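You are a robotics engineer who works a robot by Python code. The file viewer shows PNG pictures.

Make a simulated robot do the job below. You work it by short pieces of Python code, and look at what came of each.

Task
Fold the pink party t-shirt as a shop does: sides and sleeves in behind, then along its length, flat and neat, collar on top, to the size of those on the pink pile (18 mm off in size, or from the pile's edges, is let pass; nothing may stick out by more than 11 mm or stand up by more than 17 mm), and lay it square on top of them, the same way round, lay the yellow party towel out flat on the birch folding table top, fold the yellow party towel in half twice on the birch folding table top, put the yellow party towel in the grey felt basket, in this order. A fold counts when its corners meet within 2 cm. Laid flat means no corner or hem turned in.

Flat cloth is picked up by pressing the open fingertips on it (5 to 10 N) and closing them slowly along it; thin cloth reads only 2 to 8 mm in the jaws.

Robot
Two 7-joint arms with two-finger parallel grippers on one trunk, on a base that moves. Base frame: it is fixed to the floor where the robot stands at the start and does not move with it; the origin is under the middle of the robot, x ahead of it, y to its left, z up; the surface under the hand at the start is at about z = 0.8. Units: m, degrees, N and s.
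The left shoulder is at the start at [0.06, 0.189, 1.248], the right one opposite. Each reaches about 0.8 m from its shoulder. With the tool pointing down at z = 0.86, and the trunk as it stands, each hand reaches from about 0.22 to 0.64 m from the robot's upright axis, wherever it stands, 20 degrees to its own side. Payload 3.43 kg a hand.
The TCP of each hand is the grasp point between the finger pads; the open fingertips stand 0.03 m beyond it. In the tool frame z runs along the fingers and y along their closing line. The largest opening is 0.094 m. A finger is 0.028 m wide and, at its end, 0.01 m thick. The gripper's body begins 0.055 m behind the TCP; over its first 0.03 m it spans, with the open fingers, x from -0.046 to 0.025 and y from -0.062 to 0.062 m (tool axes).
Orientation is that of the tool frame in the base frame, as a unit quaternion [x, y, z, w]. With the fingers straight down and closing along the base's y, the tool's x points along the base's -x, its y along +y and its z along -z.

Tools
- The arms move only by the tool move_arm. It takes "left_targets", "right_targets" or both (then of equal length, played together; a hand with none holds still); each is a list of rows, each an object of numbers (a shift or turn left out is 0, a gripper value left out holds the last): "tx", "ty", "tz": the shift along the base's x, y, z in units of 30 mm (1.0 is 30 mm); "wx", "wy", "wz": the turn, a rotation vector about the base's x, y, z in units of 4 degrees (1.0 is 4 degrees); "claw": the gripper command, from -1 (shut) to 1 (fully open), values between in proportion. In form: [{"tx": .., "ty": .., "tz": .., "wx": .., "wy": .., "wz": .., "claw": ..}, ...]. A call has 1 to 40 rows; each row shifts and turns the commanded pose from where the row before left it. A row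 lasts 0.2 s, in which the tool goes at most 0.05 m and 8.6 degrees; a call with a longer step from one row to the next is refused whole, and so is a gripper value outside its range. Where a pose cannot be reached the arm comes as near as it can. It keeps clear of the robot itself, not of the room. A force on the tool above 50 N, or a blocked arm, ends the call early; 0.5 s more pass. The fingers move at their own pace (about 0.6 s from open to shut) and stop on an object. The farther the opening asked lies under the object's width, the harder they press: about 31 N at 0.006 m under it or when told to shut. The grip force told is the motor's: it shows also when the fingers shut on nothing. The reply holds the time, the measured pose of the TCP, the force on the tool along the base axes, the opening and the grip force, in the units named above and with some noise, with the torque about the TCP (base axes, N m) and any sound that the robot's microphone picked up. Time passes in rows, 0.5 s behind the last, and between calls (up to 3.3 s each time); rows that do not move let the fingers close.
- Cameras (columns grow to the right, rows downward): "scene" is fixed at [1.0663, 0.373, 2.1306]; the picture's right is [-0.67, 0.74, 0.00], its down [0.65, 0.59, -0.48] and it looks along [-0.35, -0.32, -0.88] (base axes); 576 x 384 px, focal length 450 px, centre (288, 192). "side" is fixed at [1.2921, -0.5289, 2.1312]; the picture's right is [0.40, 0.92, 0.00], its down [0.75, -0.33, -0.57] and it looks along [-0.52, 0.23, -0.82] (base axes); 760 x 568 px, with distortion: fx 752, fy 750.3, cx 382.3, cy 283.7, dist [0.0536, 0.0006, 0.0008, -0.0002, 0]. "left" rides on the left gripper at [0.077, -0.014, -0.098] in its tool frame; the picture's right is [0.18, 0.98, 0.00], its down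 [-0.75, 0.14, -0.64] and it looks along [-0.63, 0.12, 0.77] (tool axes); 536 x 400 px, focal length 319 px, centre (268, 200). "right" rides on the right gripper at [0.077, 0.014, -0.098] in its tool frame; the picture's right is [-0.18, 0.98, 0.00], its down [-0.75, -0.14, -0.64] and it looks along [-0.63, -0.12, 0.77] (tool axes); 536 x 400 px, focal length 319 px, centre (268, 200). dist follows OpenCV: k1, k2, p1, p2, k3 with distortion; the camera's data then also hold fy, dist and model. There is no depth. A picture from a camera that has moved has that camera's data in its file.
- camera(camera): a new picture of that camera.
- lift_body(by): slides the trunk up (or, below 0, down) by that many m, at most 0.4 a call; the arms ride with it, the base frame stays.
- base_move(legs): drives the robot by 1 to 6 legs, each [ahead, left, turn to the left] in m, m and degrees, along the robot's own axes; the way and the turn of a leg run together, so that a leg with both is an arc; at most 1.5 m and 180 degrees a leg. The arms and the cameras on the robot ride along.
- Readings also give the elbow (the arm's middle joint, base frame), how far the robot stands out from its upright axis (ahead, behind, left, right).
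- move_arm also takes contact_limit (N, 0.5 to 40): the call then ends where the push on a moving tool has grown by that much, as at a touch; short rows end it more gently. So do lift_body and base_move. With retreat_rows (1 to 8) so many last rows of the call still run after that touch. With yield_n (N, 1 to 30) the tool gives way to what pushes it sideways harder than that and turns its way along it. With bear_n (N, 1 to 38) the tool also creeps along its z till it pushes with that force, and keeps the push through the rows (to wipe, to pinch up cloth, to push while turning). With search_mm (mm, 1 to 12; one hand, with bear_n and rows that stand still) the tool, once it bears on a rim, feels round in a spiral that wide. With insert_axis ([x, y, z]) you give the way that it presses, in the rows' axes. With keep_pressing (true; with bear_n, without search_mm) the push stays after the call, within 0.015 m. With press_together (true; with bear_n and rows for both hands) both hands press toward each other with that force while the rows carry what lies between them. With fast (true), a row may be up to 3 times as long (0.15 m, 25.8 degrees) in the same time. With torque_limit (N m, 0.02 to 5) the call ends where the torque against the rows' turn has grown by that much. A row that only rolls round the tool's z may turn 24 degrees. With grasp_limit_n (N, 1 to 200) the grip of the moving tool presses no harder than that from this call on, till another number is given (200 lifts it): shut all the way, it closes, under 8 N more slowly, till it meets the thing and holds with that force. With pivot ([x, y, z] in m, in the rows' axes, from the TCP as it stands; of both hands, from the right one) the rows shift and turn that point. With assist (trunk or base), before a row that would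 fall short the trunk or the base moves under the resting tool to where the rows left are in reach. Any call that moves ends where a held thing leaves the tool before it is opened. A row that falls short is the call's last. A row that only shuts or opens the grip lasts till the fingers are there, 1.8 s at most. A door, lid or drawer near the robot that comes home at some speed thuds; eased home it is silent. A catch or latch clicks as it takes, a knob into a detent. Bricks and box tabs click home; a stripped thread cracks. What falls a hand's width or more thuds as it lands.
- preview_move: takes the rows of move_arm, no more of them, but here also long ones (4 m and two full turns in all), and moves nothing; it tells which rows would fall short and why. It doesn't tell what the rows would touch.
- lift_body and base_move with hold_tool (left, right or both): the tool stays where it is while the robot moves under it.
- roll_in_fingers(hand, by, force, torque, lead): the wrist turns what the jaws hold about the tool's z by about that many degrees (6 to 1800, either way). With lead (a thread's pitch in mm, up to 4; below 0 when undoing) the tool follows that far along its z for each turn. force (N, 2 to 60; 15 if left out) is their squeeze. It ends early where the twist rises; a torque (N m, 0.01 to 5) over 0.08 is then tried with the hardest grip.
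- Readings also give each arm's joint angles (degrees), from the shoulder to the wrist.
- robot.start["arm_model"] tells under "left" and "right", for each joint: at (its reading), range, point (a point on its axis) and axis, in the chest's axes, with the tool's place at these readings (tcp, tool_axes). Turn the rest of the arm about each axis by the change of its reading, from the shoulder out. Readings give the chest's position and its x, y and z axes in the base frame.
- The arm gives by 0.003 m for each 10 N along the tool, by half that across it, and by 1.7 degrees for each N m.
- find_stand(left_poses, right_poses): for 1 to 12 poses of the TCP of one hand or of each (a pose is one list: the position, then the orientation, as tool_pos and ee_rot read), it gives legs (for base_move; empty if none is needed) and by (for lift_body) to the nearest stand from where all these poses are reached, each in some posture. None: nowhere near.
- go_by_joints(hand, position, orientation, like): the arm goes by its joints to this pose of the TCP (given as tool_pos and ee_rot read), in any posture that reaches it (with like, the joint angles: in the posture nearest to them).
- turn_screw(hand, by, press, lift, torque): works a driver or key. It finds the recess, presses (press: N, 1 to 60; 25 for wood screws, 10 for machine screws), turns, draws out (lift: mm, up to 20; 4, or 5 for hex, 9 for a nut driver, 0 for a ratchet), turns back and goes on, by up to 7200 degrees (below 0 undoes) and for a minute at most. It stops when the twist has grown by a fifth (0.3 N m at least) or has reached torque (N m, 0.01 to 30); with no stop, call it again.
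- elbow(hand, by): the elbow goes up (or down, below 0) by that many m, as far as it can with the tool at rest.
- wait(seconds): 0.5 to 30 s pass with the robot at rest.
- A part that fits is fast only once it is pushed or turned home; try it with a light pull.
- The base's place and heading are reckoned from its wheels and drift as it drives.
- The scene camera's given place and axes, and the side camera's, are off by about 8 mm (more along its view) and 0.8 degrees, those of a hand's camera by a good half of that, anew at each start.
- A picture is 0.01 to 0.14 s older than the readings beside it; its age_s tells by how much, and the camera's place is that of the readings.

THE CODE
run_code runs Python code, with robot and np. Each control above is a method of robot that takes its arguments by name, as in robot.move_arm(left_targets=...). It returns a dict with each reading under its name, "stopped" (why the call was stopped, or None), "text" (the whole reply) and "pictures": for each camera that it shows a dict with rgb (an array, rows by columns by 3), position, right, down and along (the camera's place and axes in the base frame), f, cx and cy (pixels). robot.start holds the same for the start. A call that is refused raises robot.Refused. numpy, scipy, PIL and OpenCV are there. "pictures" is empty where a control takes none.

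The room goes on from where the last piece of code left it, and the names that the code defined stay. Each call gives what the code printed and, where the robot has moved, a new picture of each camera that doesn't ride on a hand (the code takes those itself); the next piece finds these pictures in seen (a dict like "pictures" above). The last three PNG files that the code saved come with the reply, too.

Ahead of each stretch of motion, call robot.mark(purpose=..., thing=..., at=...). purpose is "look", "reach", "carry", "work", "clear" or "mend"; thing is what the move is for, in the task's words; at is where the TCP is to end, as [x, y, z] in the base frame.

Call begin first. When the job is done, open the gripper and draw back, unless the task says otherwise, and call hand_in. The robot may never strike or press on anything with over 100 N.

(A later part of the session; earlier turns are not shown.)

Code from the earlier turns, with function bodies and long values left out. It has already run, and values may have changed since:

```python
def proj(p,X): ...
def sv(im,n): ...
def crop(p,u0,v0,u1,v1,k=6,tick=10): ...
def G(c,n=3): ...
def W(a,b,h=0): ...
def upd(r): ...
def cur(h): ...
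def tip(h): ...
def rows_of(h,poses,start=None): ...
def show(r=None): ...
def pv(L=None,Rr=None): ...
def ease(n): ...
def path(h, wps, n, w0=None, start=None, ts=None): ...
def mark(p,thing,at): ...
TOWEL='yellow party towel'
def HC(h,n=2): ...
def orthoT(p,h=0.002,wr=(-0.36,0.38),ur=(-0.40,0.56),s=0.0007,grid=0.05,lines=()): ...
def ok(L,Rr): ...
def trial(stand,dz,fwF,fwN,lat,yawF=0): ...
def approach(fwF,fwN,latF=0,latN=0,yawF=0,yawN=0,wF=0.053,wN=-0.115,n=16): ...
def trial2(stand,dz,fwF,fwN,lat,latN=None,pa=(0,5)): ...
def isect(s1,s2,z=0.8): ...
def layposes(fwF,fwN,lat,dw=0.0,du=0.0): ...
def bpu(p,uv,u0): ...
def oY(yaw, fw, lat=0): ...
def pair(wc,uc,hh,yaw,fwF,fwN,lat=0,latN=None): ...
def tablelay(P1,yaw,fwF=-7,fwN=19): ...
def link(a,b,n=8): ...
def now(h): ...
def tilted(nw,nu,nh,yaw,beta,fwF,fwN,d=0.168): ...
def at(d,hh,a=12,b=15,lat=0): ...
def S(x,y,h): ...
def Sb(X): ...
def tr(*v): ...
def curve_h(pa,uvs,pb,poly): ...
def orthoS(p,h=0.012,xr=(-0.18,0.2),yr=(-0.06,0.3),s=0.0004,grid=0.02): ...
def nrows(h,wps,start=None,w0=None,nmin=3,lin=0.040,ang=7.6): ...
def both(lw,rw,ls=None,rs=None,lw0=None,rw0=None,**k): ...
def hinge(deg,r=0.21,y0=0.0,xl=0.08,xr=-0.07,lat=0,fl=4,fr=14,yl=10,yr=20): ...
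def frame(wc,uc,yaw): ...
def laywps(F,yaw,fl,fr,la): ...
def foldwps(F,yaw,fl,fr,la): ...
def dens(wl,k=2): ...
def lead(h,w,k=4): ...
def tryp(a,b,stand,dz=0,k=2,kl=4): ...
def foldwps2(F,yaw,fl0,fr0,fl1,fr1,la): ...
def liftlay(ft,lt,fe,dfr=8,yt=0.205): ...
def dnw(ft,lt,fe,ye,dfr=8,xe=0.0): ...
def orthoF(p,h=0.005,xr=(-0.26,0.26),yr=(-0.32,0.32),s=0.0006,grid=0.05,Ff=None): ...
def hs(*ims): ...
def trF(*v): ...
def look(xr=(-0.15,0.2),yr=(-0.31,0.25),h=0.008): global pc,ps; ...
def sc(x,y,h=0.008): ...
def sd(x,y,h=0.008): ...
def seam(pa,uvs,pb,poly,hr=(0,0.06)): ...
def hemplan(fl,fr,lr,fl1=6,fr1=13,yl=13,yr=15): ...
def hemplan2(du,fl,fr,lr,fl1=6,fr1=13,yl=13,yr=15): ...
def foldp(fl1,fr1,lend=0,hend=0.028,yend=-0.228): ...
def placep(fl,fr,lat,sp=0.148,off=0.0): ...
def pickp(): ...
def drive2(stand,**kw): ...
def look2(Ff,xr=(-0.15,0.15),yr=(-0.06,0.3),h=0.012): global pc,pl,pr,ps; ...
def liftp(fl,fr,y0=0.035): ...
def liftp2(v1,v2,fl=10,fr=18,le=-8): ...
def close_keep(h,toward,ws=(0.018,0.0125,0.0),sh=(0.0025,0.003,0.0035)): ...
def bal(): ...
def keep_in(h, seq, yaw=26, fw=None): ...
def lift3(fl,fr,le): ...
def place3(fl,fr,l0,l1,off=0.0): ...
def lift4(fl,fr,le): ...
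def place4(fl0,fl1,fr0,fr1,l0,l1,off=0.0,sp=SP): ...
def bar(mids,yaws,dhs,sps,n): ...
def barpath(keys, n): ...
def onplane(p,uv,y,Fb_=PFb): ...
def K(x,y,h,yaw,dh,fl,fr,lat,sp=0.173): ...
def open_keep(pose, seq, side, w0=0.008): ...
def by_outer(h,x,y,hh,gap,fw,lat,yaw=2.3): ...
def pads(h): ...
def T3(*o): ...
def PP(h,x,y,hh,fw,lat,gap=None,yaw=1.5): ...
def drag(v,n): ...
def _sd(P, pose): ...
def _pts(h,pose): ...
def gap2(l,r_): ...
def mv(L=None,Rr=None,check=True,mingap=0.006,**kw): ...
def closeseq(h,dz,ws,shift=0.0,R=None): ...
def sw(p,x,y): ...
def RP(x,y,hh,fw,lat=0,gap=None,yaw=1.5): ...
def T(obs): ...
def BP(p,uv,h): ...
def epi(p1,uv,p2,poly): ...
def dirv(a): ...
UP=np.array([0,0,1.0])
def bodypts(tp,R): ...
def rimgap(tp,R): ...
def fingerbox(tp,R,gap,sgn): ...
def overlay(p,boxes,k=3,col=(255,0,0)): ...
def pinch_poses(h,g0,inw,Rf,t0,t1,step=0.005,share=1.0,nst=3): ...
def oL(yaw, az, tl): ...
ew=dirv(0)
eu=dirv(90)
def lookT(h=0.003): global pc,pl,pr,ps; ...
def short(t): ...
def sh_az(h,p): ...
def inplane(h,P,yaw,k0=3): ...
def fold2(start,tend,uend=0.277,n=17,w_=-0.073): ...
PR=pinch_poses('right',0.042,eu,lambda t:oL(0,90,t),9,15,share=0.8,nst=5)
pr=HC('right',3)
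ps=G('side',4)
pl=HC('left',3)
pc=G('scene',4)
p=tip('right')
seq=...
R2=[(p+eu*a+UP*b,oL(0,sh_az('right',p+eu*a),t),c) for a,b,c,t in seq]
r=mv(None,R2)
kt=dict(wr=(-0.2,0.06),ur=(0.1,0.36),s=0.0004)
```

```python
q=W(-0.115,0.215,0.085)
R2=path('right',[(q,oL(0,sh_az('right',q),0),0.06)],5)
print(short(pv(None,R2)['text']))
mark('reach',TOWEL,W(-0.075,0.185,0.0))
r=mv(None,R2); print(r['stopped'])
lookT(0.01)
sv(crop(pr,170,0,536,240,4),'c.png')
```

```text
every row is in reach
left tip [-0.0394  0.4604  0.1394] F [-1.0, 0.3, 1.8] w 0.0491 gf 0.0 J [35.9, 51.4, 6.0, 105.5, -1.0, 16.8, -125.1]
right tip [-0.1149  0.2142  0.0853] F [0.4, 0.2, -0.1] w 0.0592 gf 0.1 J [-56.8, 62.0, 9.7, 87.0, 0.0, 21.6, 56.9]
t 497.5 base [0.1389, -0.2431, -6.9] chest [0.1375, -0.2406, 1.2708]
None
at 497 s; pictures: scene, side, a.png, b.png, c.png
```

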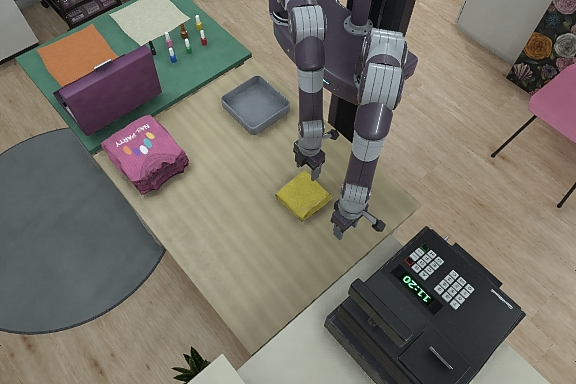

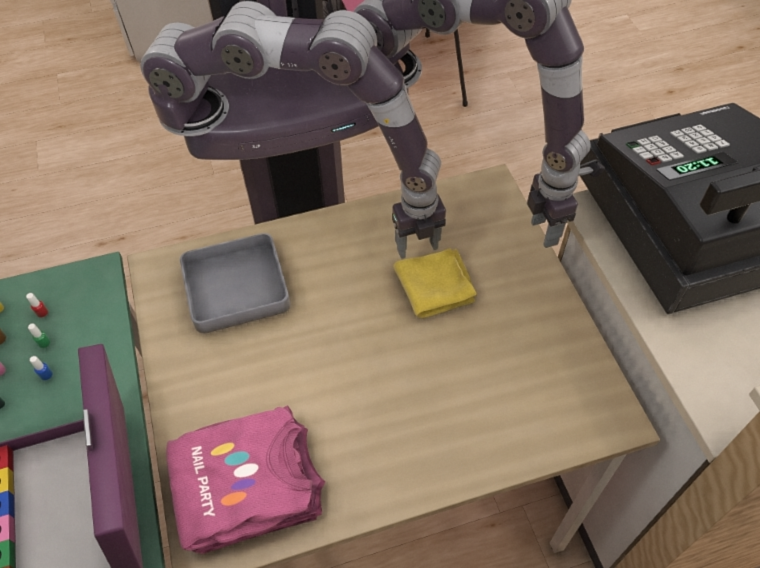

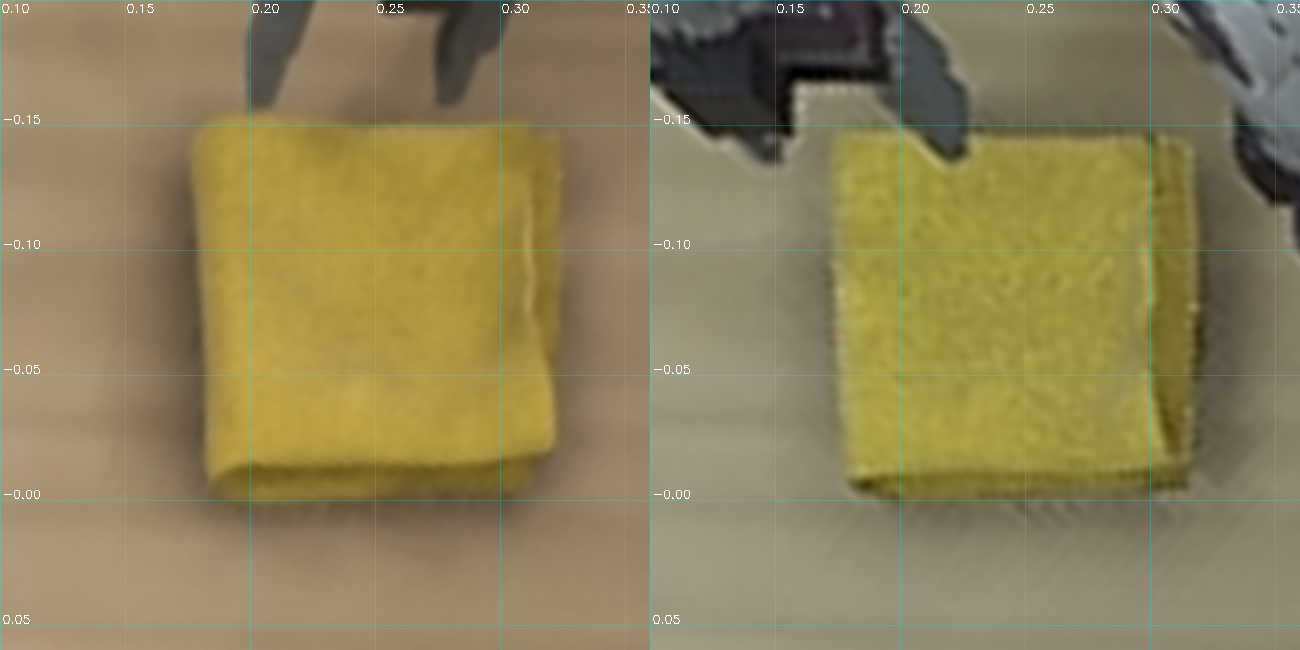

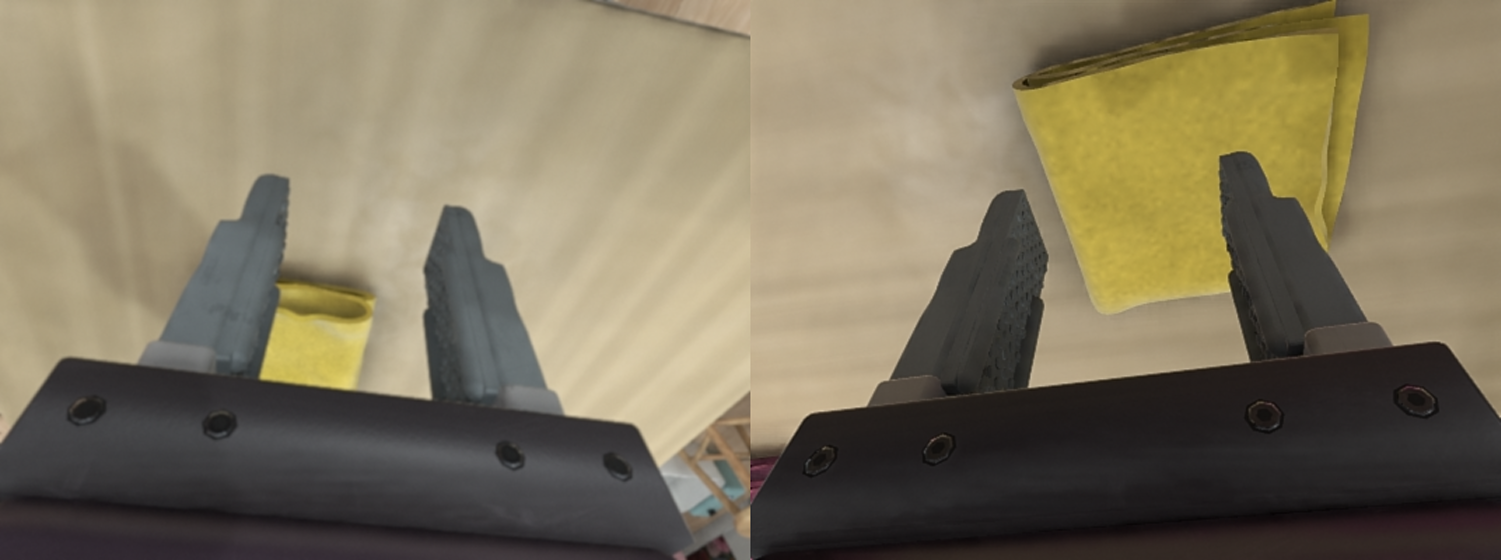

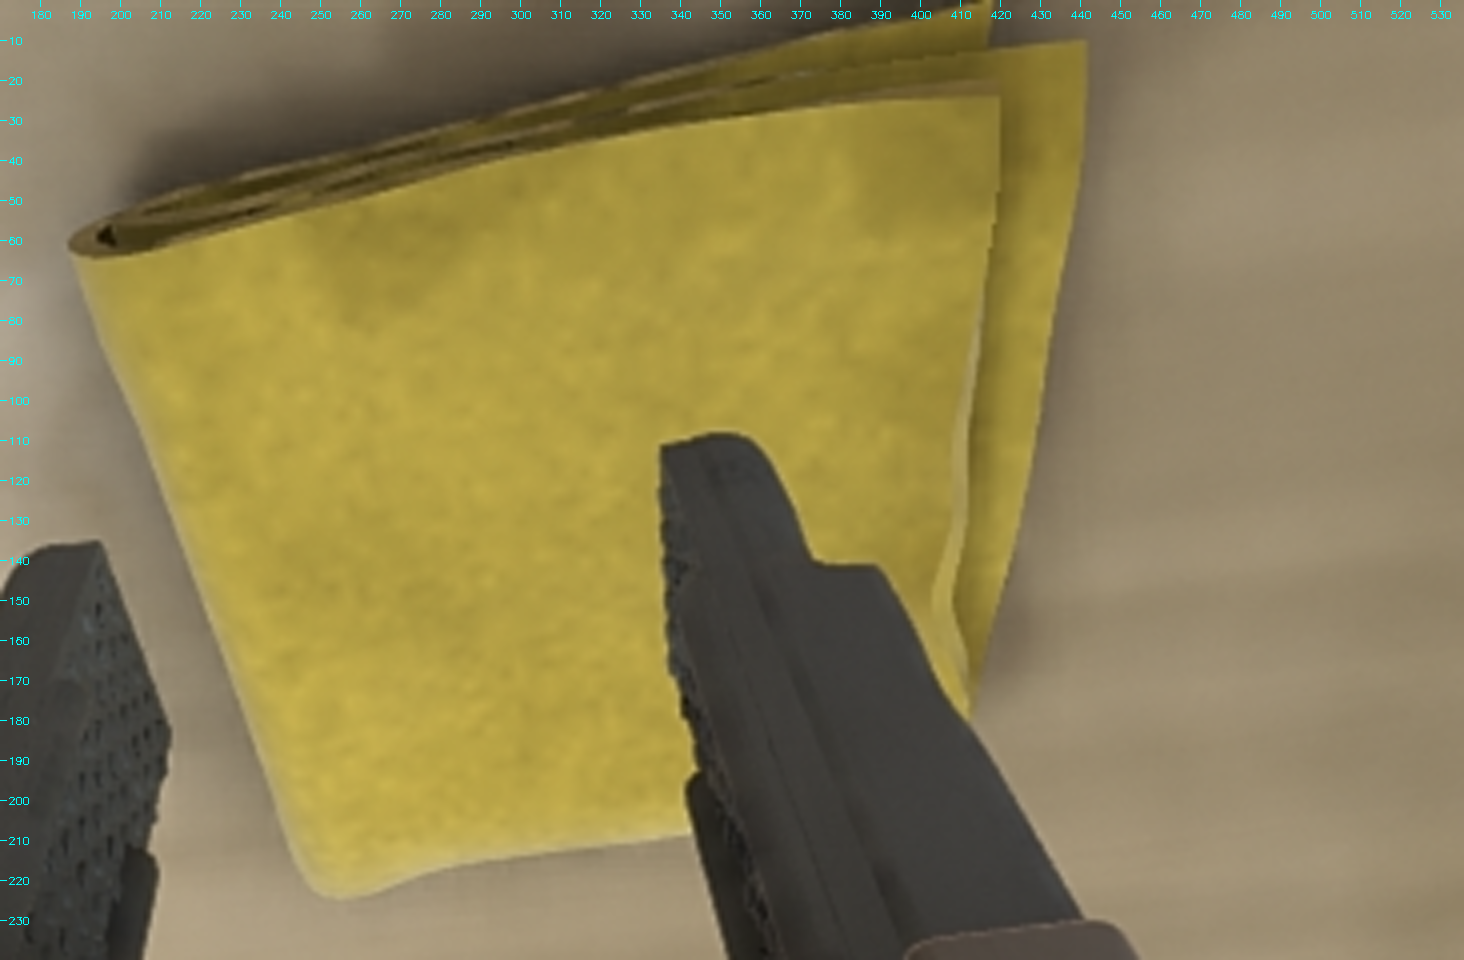

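```python
c4=BP(pr,(419,22),0.012); c3=BP(pr,(441,9.5),0.007); c2=BP(pr,(417,-2),0.003)
print(c4,c3,c2,[round(float(np.linalg.norm(a-b)),4) for a,b in ((c4,c3),(c3,c2),(c4,c2))])
print('tri4',T([(pr,(419,22)),(ps,tuple(np.ravel(proj(ps,W(-0.151,0.311,0.01)))[:2]))]),'tri3',T([(pr,(441,9.5)),(ps,tuple(np.ravel(proj(ps,W(-0.146,0.323,0.01)))[:2]))]))
print('fold',BP(pr,(187,60),0.008),BP(pr,(215,135),0.008),BP(pr,(246,217),0.01))
kb=dict(wr=(-0.33,-0.05),ur=(-0.29,-0.01),s=0.0004)
sv(hs(orthoT(ps,0.045,**kb),orthoT(pc,0.045,**kb)),'a.png')
sv(hs(crop(ps,385,240,485,325,7),crop(pc,270,162,340,228,9)),'b.png')
```

```text
[-0.1357  0.3027  0.012 ] [-0.1384  0.3159  0.007 ] [-0.1457  0.3037  0.003 ] [0.0144, 0.0148, 0.0135]
tri4 (array([-0.1392,  0.3019,  0.0254]), [0.004, 0.004]) tri3 (array([-0.1406,  0.3167,  0.0156]), [0.0042, 0.0042])
fold [-0.1395  0.1686  0.008 ] [-0.0875  0.1704  0.008 ] [-0.0075  0.1741  0.01  ]
at 497 s; pictures: a.png, b.png
```

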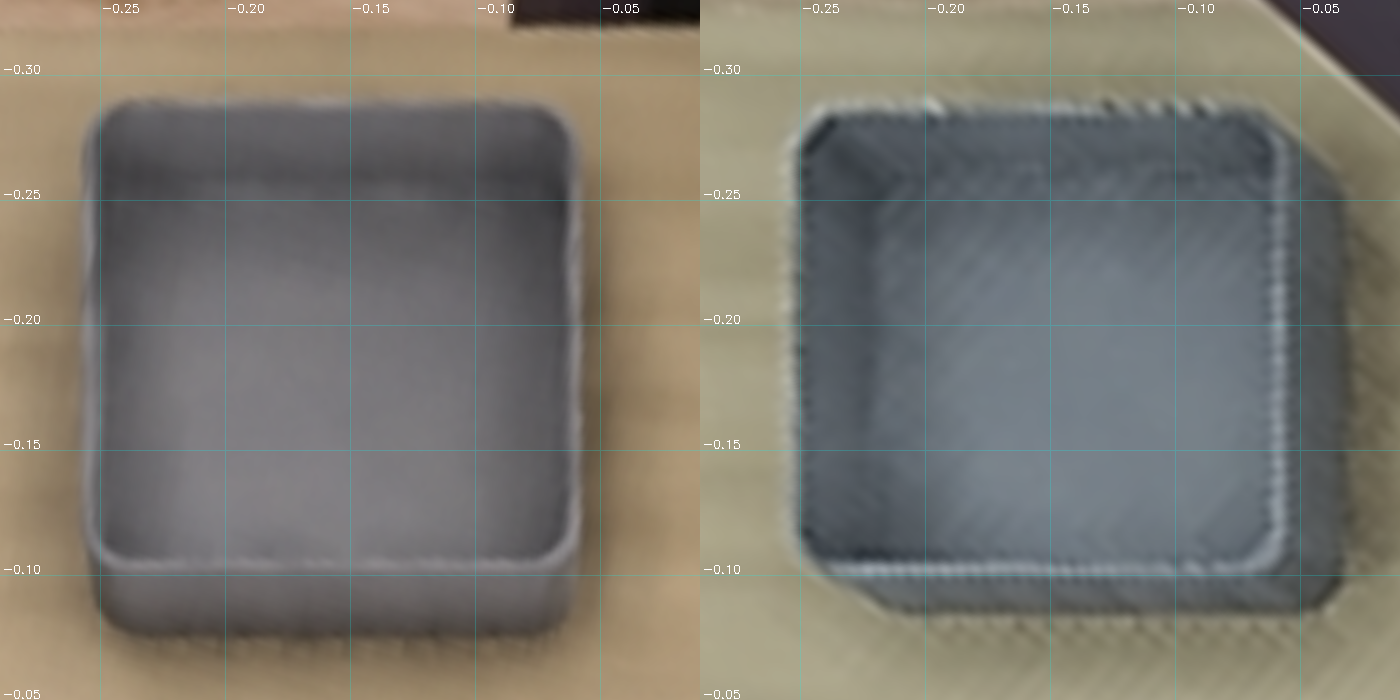

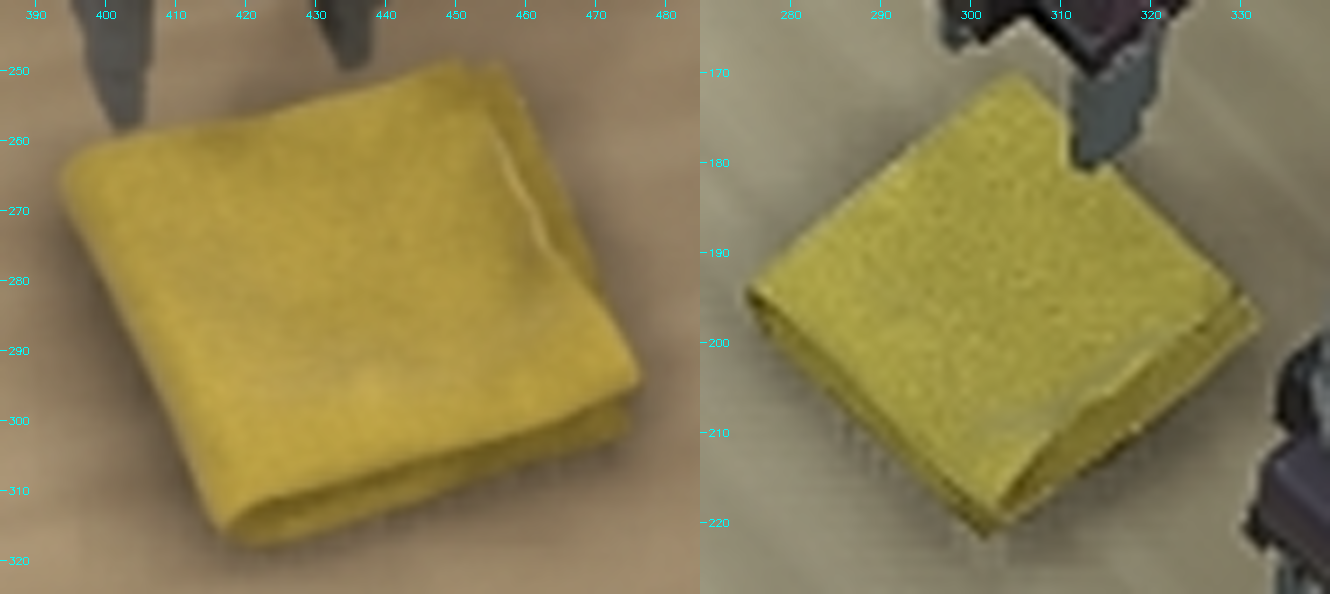

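```python
ps=G('side',8); pc=G('scene',10); pr=HC('right',4)
sv(hs(crop(ps,435,238,485,310,12),crop(pc,305,180,340,222,20)),'a.png')
print('c4',T([(pr,(419,22)),(ps,(451,248.5)),(pc,(329,193.7))]),T([(ps,(451,248.5)),(pc,(329,193.7))]),T([(pr,(419,22)),(pc,(329,193.7))]))
print('c3',T([(pr,(441,9.5)),(ps,(456.5,249.5)),(pc,(332,197))]),T([(ps,(456.5,249.5)),(pc,(332,197))]),T([(pr,(441,9.5)),(pc,(332,197))]))
print('far top',T([(ps,(476,294.5)),(pc,(303,219))]),'far bottom',T([(ps,(474.5,302)),(pc,(302,222))]))
sv(crop(pl,170,180,290,290,8),'b.png')
```

```text
c4 (array([-0.1389,  0.3022,  0.0252]), [0.0042, 0.0044, 0.0006]) (array([-0.1353,  0.3046,  0.0324]), [0.0002, 0.0002]) (array([-0.1391,  0.3001,  0.0214]), [0.0012, 0.0012])
c3 (array([-0.1404,  0.3158,  0.0163]), [0.0036, 0.0042, 0.001]) (array([-0.1369,  0.3177,  0.0234]), [0.0011, 0.0011]) (array([-0.1411,  0.3135,  0.0144]), [0.0011, 0.0011])
far top (array([-0.0108,  0.3148,  0.0257]), [0.0007, 0.0007]) far bottom (array([-0.009 ,  0.3128,  0.0013]), [0.0002, 0.0002])
at 497 s; pictures: a.png, b.png
```

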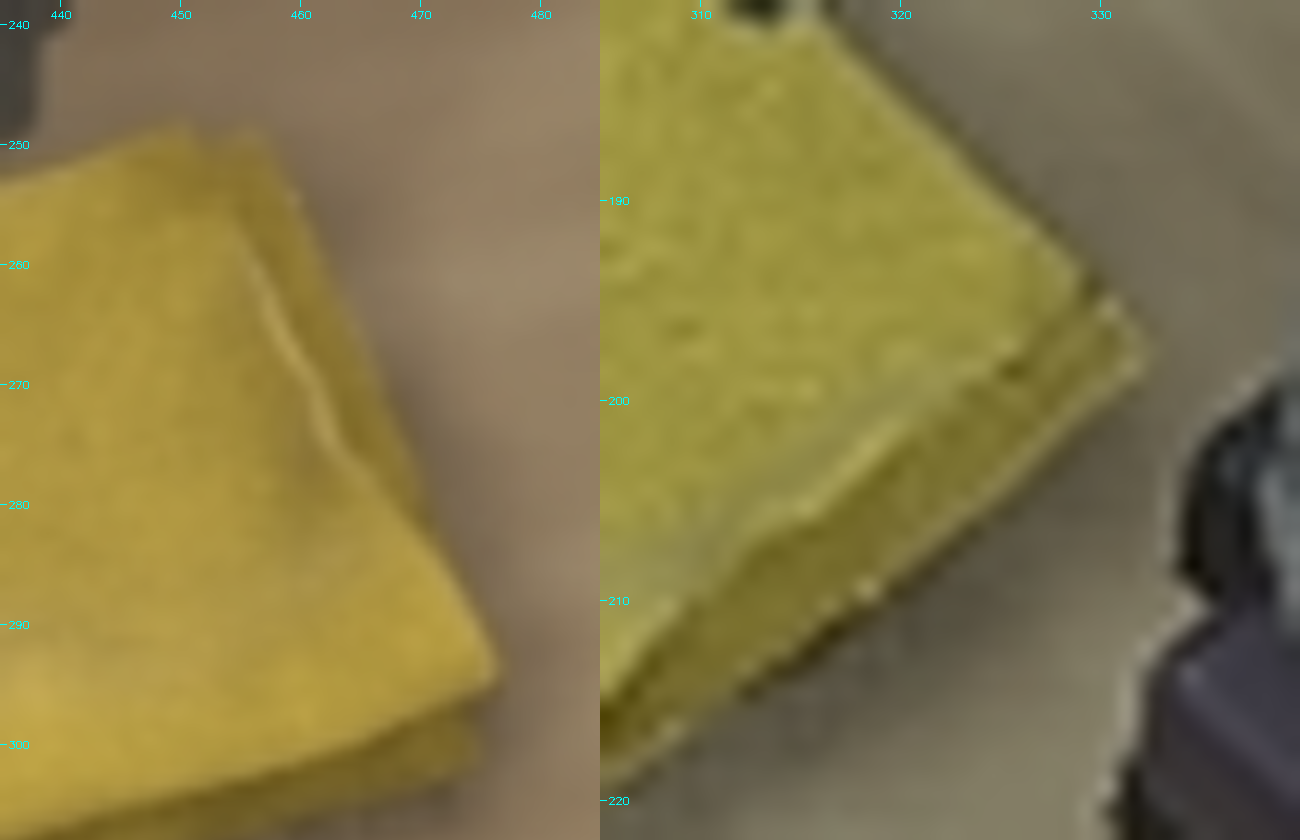

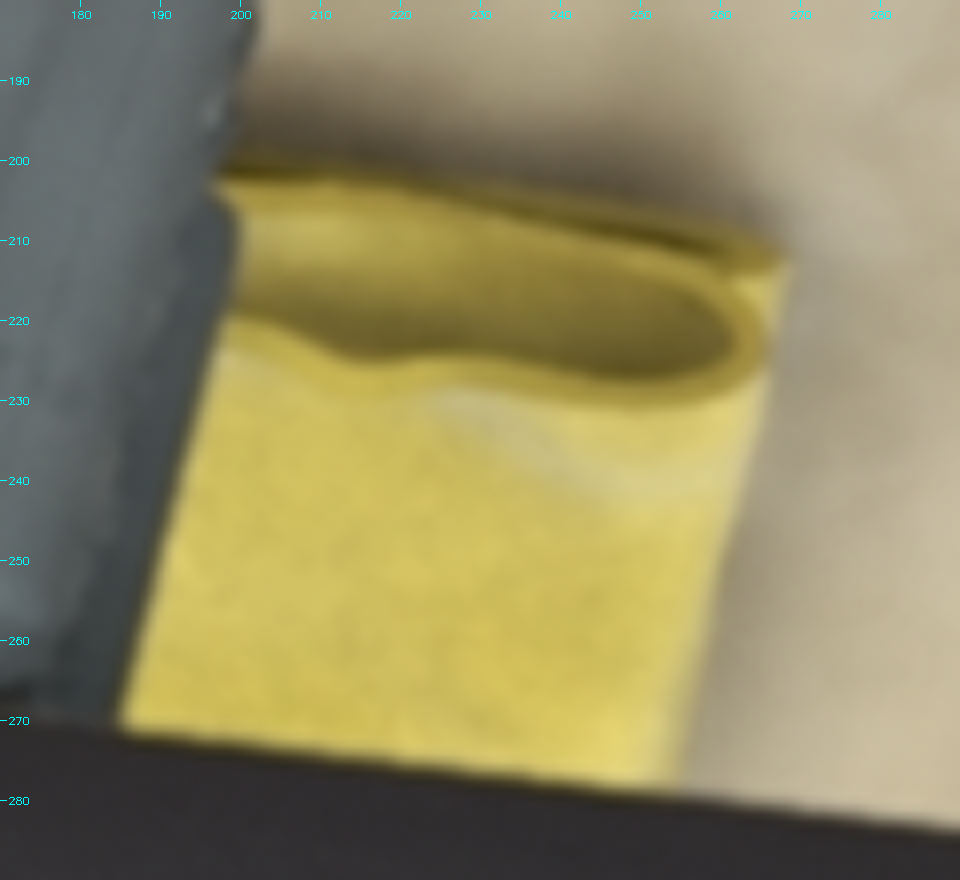

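```python
g3=W(-0.074,0.185,0)
pt=W(-0.102,0.285,0.045)
lw=[(W(-0.085,0.34,0.085),oL(-90,0,0),0.04),(pt,oL(-90,0,0),0.04)]
rw=[(g3+UP*0.055+ew*-0.008,oL(0,80,9),0.06),(g3+UP*0.03,oL(0,90,12),0.06)]
L,Rr=both(lw,rw,lin=0.034)
L2=[(pt+eu*0.007*t-UP*0.036*t,oL(-90,0,0),None) for t in np.linspace(0,1,7)[1:]]
print(len(L),short(ok(L+L2,Rr+[Rr[-1]]*6)[1]),np.round([gap2(a,b) for a,b in zip(L+L2,Rr+[Rr[-1]]*6)],3))
```

```text
9 every row is in reach [0.13  0.121 0.109 0.093 0.074 0.053 0.033 0.019 0.01  0.01  0.011 0.013
 0.014 0.015 0.016]
at 497 s; pictures: scene, side
```

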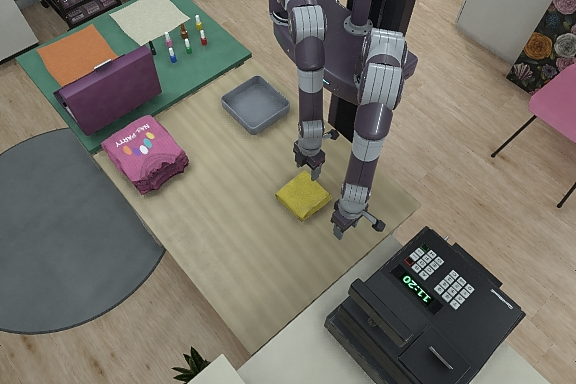

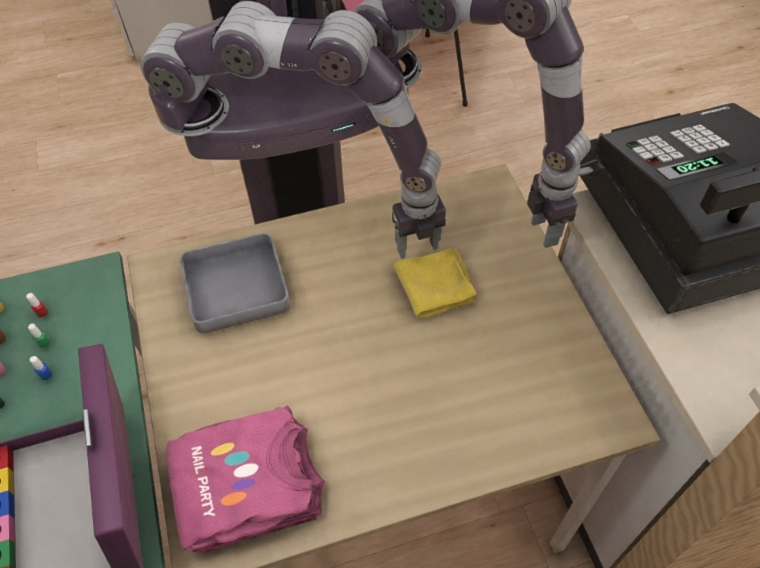

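```python
rw=[(W(-0.098,0.175,0.07),oL(0,80,9),0.06),(W(-0.085,0.162,0.05),oL(0,90,13),0.06)]
L,Rr=both(lw,rw,lin=0.034)
print(np.round([gap2(a,b) for a,b in zip(L,Rr)],3))
mark('work',TOWEL,W(-0.102,0.292,0.01))
r=mv(L,Rr)
p=tip('left'); Rv=cur('left')[1]
L2=[(p+eu*0.008*t-UP*0.038*t,Rv,None) for t in np.linspace(0,1,7)[1:]]
r=upd(robot.move_arm(left_targets=rows_of('left',L2),contact_limit=8)); show(r); print(r['stopped'])
pl=HC('left',3); sv(crop(pl,100,0,440,260,3),'c.png')
```

```text
[0.13  0.122 0.111 0.097 0.081 0.065 0.051 0.04  0.034]
left tip [-0.1022  0.2846  0.0449] F [-1.1, 0.3, 1.6] w 0.04 gf 0.0 J [12.4, 56.5, 23.1, 115.4, -0.1, -15.1, -102.4]
right tip [-0.0847  0.1627  0.05  ] F [0.3, -0.1, -0.3] w 0.0592 gf 0.1 J [-43.9, 42.4, 56.0, 65.0, 53.3, 11.9, -7.8]
t 501.3 base [0.1389, -0.2431, -6.9] chest [0.1377, -0.2416, 1.271]
STOPPED stopped in row 6 (left hand): the force on the tool changed by as much as was asked; the commanded pose now lies on the row's line, as far along as the tool got
left tip [-0.1015  0.2913  0.0129] F [-0.6, -0.6, 5.7] w 0.04 gf 0.0 J [13.9, 62.5, 23.7, 109.7, -0.4, -15.9, -103.6]
right tip [-0.0847  0.1624  0.05  ] F [0.6, -0.1, -0.1] w 0.0592 gf 0.1 J [-43.9, 42.5, 55.9, 65.0, 53.2, 12.0, -7.8]
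t 503.6 base [0.1389, -0.2431, -6.9] chest [0.1372, -0.2421, 1.271]
stopped in row 6 (left hand): the force on the tool changed by as much as was asked; the commanded pose now lies on the row's line, as far along as the tool got
at 504 s; pictures: scene, side, c.png
```

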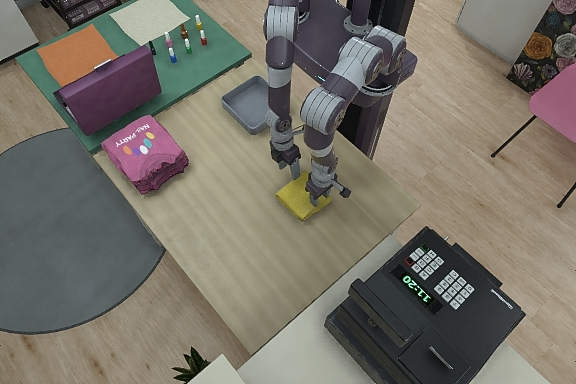

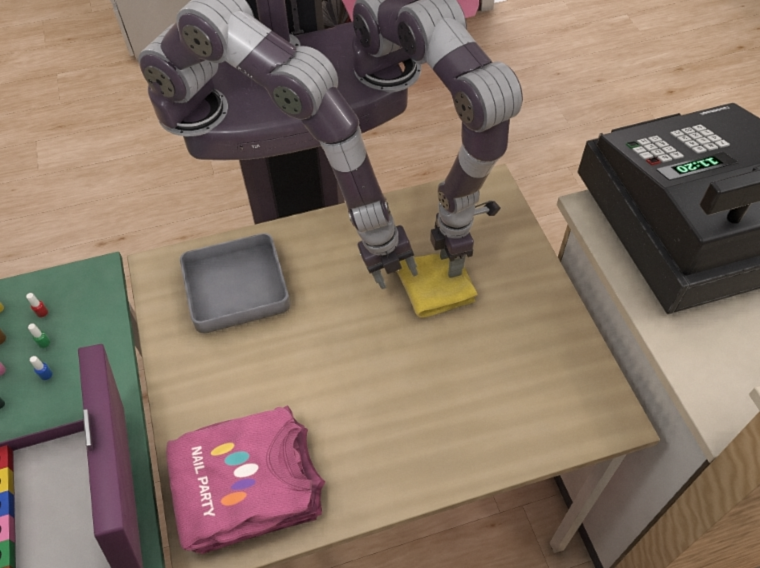

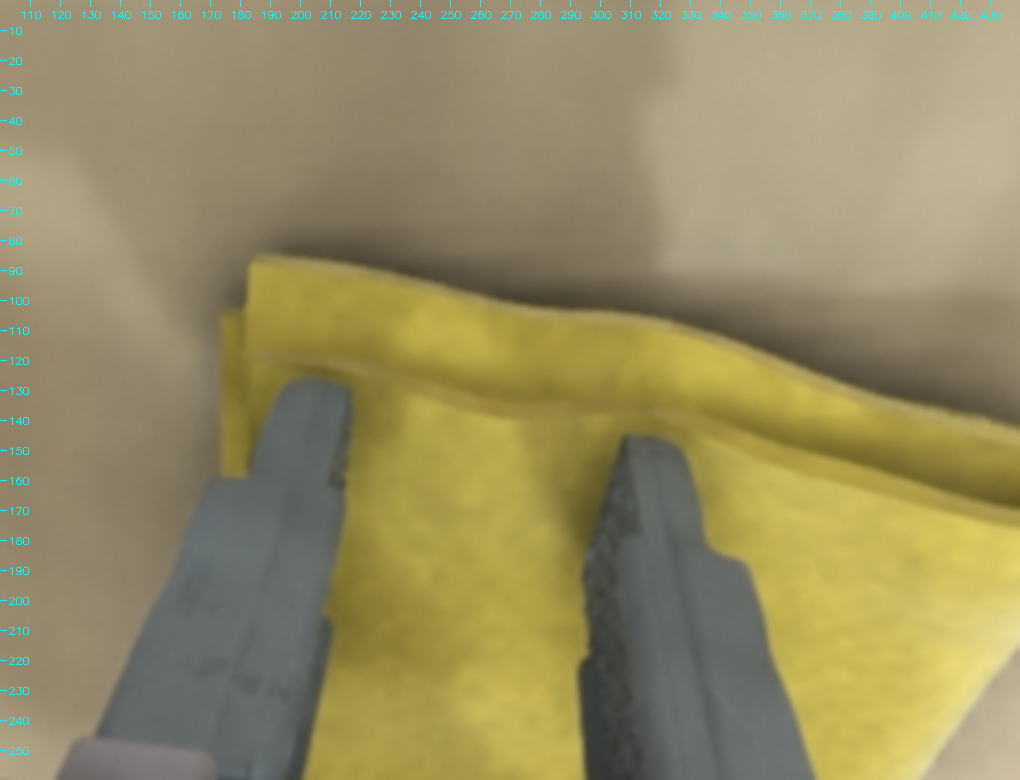

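```python
p=tip('left')
L=path('left',[(p+UP*0.022+eu*0.004,Rv,None),(W(-0.095,0.335,0.065),Rv,None)],5)
mark('clear',TOWEL,L[-1][0])
r=mv(L,None)
ps=G('side',6); pc=G('scene',8); pl=HC('left',4); pr=HC('right',3)
sv(crop(pl,100,20,420,220,4),'c.png')
sv(hs(crop(ps,385,240,485,325,7),crop(pc,270,162,340,228,9)),'b.png')
```

```text
left tip [-0.0956  0.3344  0.0634] F [0.1, -0.1, 0.1] w 0.04 gf 0.0 J [22.0, 53.5, 21.3, 114.7, 0.2, -9.6, -112.3]
right tip [-0.0847  0.1627  0.05  ] F [0.6, -0.2, -0.3] w 0.0592 gf 0.0 J [-43.9, 42.4, 56.1, 65.0, 53.3, 11.9, -7.9]
t 505.6 base [0.1389, -0.2431, -6.9] chest [0.1376, -0.2413, 1.271]
at 506 s; pictures: scene, side, c.png, b.png
```

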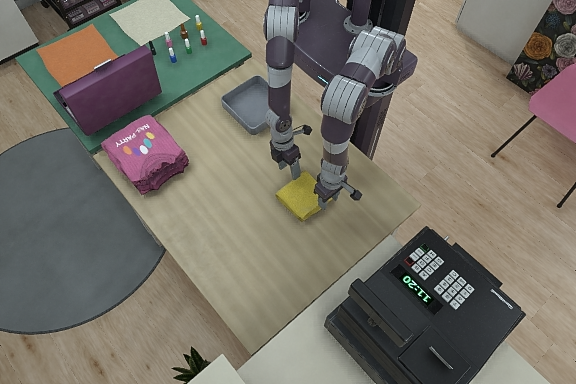

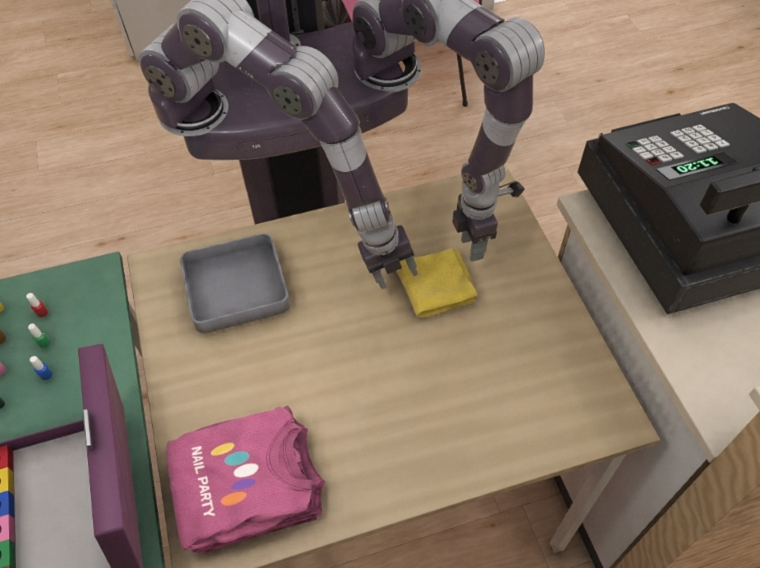

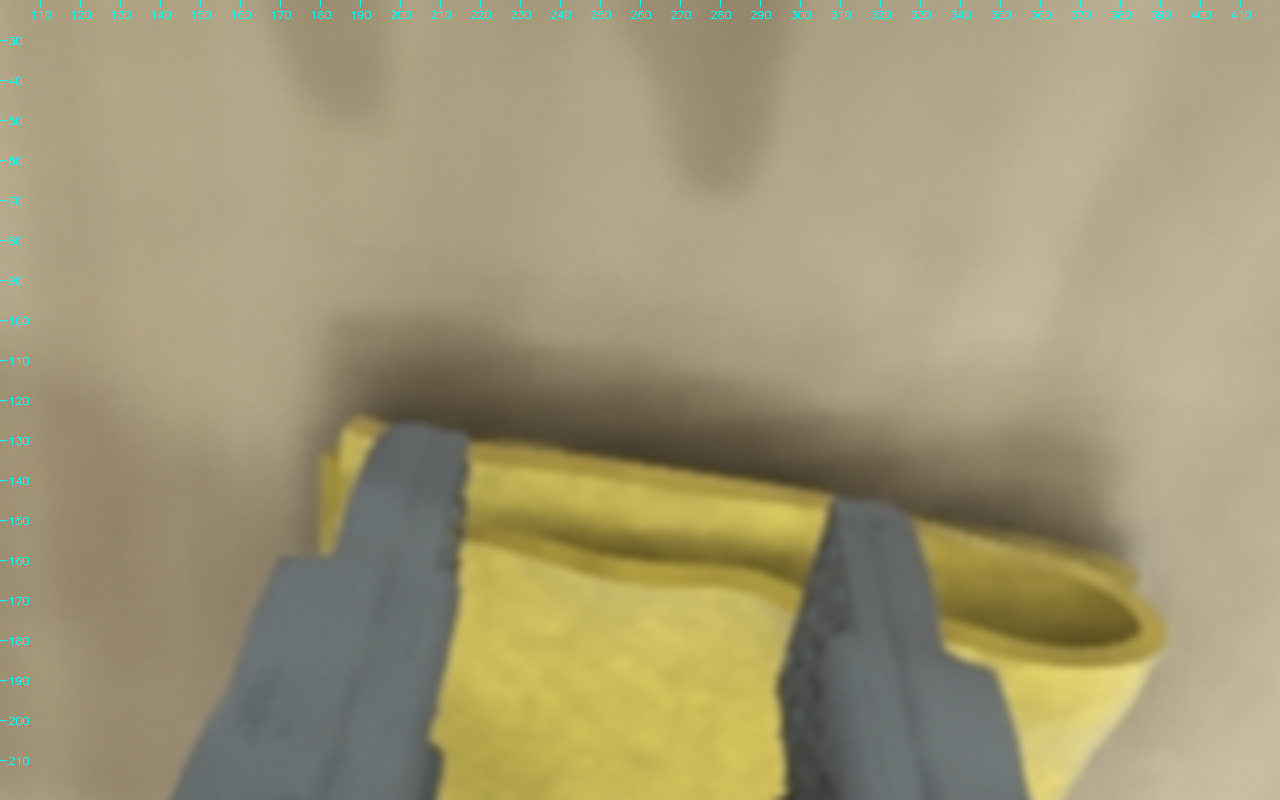

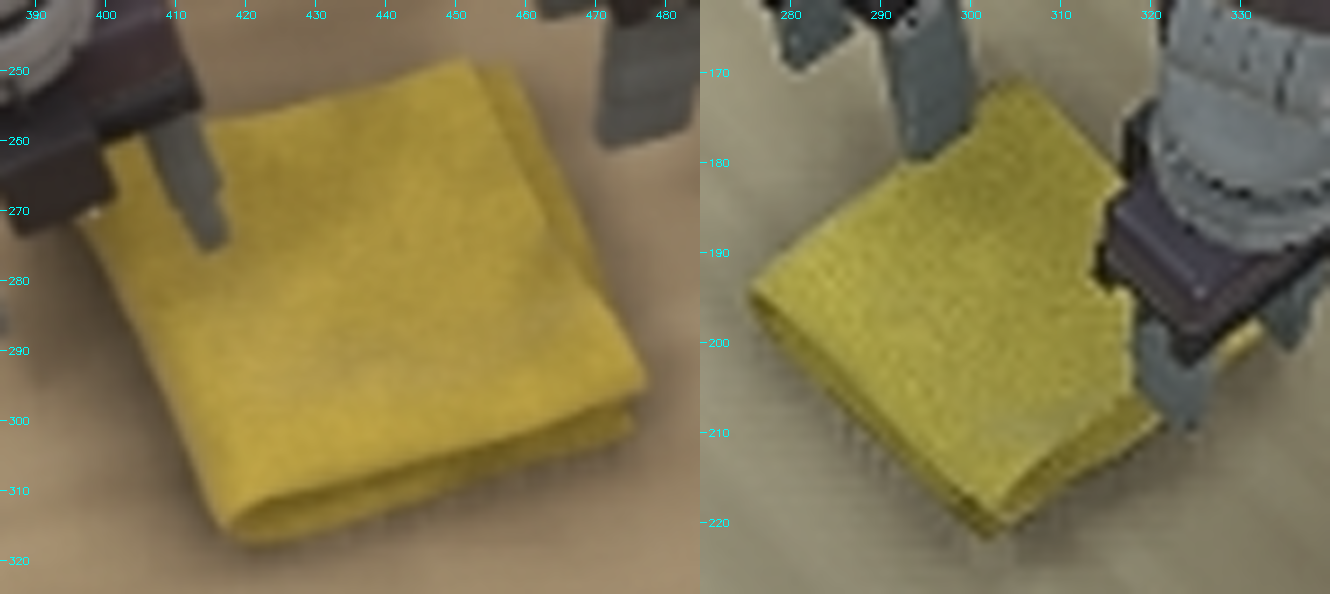

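```python
print('c3',T([(pl,(188-5,126+7)),(ps,(457.5,249.7))]),'c2',BP(pl,(181-5,134+7),0.007))
print('top hem',epi(pl,(218-5,154+7),ps,[(451.5,248.5),(457,259),(462,270),(470,283),(477,294.5)]),epi(pl,(260-5,163+7),ps,[(451.5,248.5),(457,259),(462,270),(470,283),(477,294.5)]))
print('l3 hem',epi(pl,(222-5,133+7),ps,[(457.5,249.7),(463,261),(468,273),(471,282)]))
print('c4 for heights',[BP(ps,(451.5,248.5),h) for h in (0.015,0.02,0.025)])
g3=W(-0.074,0.187,0)
BC=np.array([-0.197,-0.157])
def carry(st,tl=26,ue=-0.188,hh=0.165,az=90):
    wp=[(W(-0.078,0.185,0.06),oL(0,az,32),None),(W(-0.11,0.09,0.15),oL(0,az,38),None),(W(-0.18,-0.05,hh),oL(0,az,38),None),(W(BC[0],-0.11,0.12),oL(0,az,36),None),(W(BC[0],-0.16,0.065),oL(0,az,30),None),(W(BC[0],ue,0.022),oL(0,az,tl),None)]
    return path('right',wp,28,start=st)
A_=path('right',[(g3+UP*0.012,oL(0,90,12),0.06)],3)+[(g3+eu*0.022,oL(0,90,25),None)]
A_=A_[:-1]+link(A_[-2],A_[-1],3)
C_=carry(A_[-1])
print(short(pv(None,A_+C_)['text']))
```

```text
c3 (array([-0.1366,  0.3202,  0.0213]), [0.0006, 0.0006]) c2 [-0.1445  0.3047  0.007 ]
top hem (array([-0.1172,  0.308 ,  0.0278]), 0.0002) (array([-0.0913,  0.3077,  0.0302]), 0.0)
l3 hem (array([-0.1167,  0.3201,  0.0235]), 0.0002)
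c4 for heights [array([-0.1473,  0.3112,  0.015 ]), array([-0.1439,  0.3095,  0.02  ]), array([-0.1404,  0.3079,  0.025 ])]
right hand: row 21, 22, 23, 24 (row 21: the arm would meet the robot's body; short by 0.028 m and 0.0 degrees; another posture of the arm reaches the last pose)
at 506 s; pictures: scene, side
```

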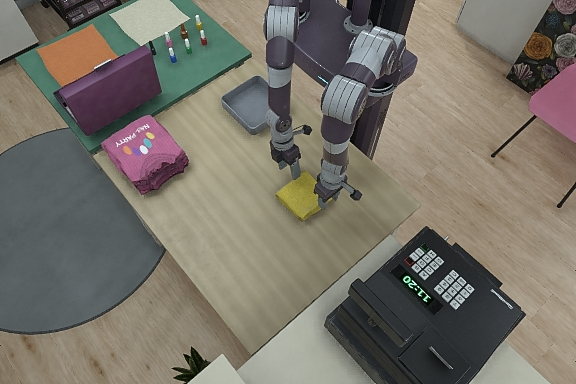

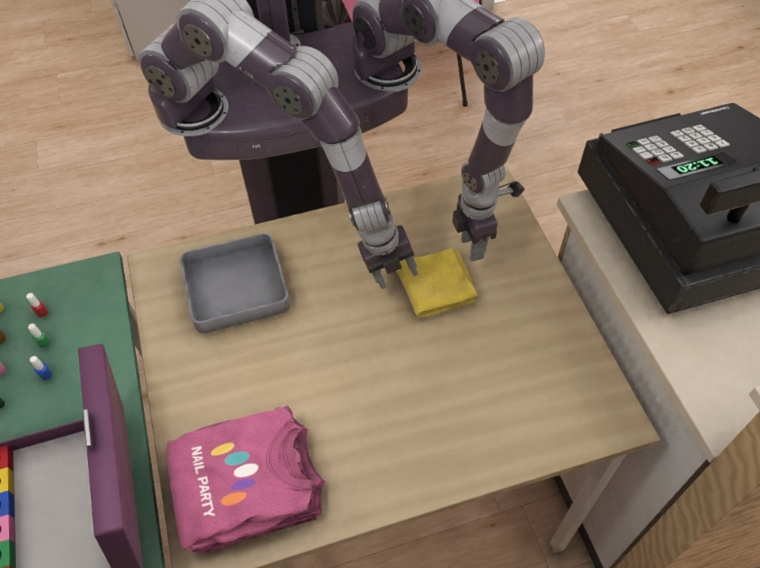

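```python
pl1=pl
L,Rr=both([(W(-0.135,0.41,0.065),Rv,0.064)],[(g3+UP*0.034,oL(0,90,12),0.06)],lin=0.03)
print(short(ok(L,Rr)[1]))
mark('reach',TOWEL,g3)
r=mv(L,Rr)
ps=G('side',6); pc=G('scene',8); pl=HC('left',5); pr=HC('right',3)
sv(hs(crop(pl,220,180,330,280,7),crop(pl1,160,100,240,200,7)),'c.png')
sv(overlay(pr,[fingerbox(g3+UP*0.003,cur('right')[1],0.06,s) for s in (1,-1)],k=2),'b.png')
```

```text
every row is in reach
left tip [-0.135   0.4106  0.0642] F [0.1, -0.2, -0.2] w 0.0641 gf 0.1 J [39.7, 53.0, 21.7, 113.4, -2.5, -8.1, -127.4]
right tip [-0.0745  0.1874  0.0333] F [0.4, 0.0, -0.4] w 0.0592 gf 0.1 J [-45.8, 54.0, 41.9, 66.7, 45.2, 12.0, 2.0]
t 506.8 base [0.1389, -0.2431, -6.9] chest [0.1372, -0.2406, 1.2706]
at 507 s; pictures: scene, side, c.png, b.png
```

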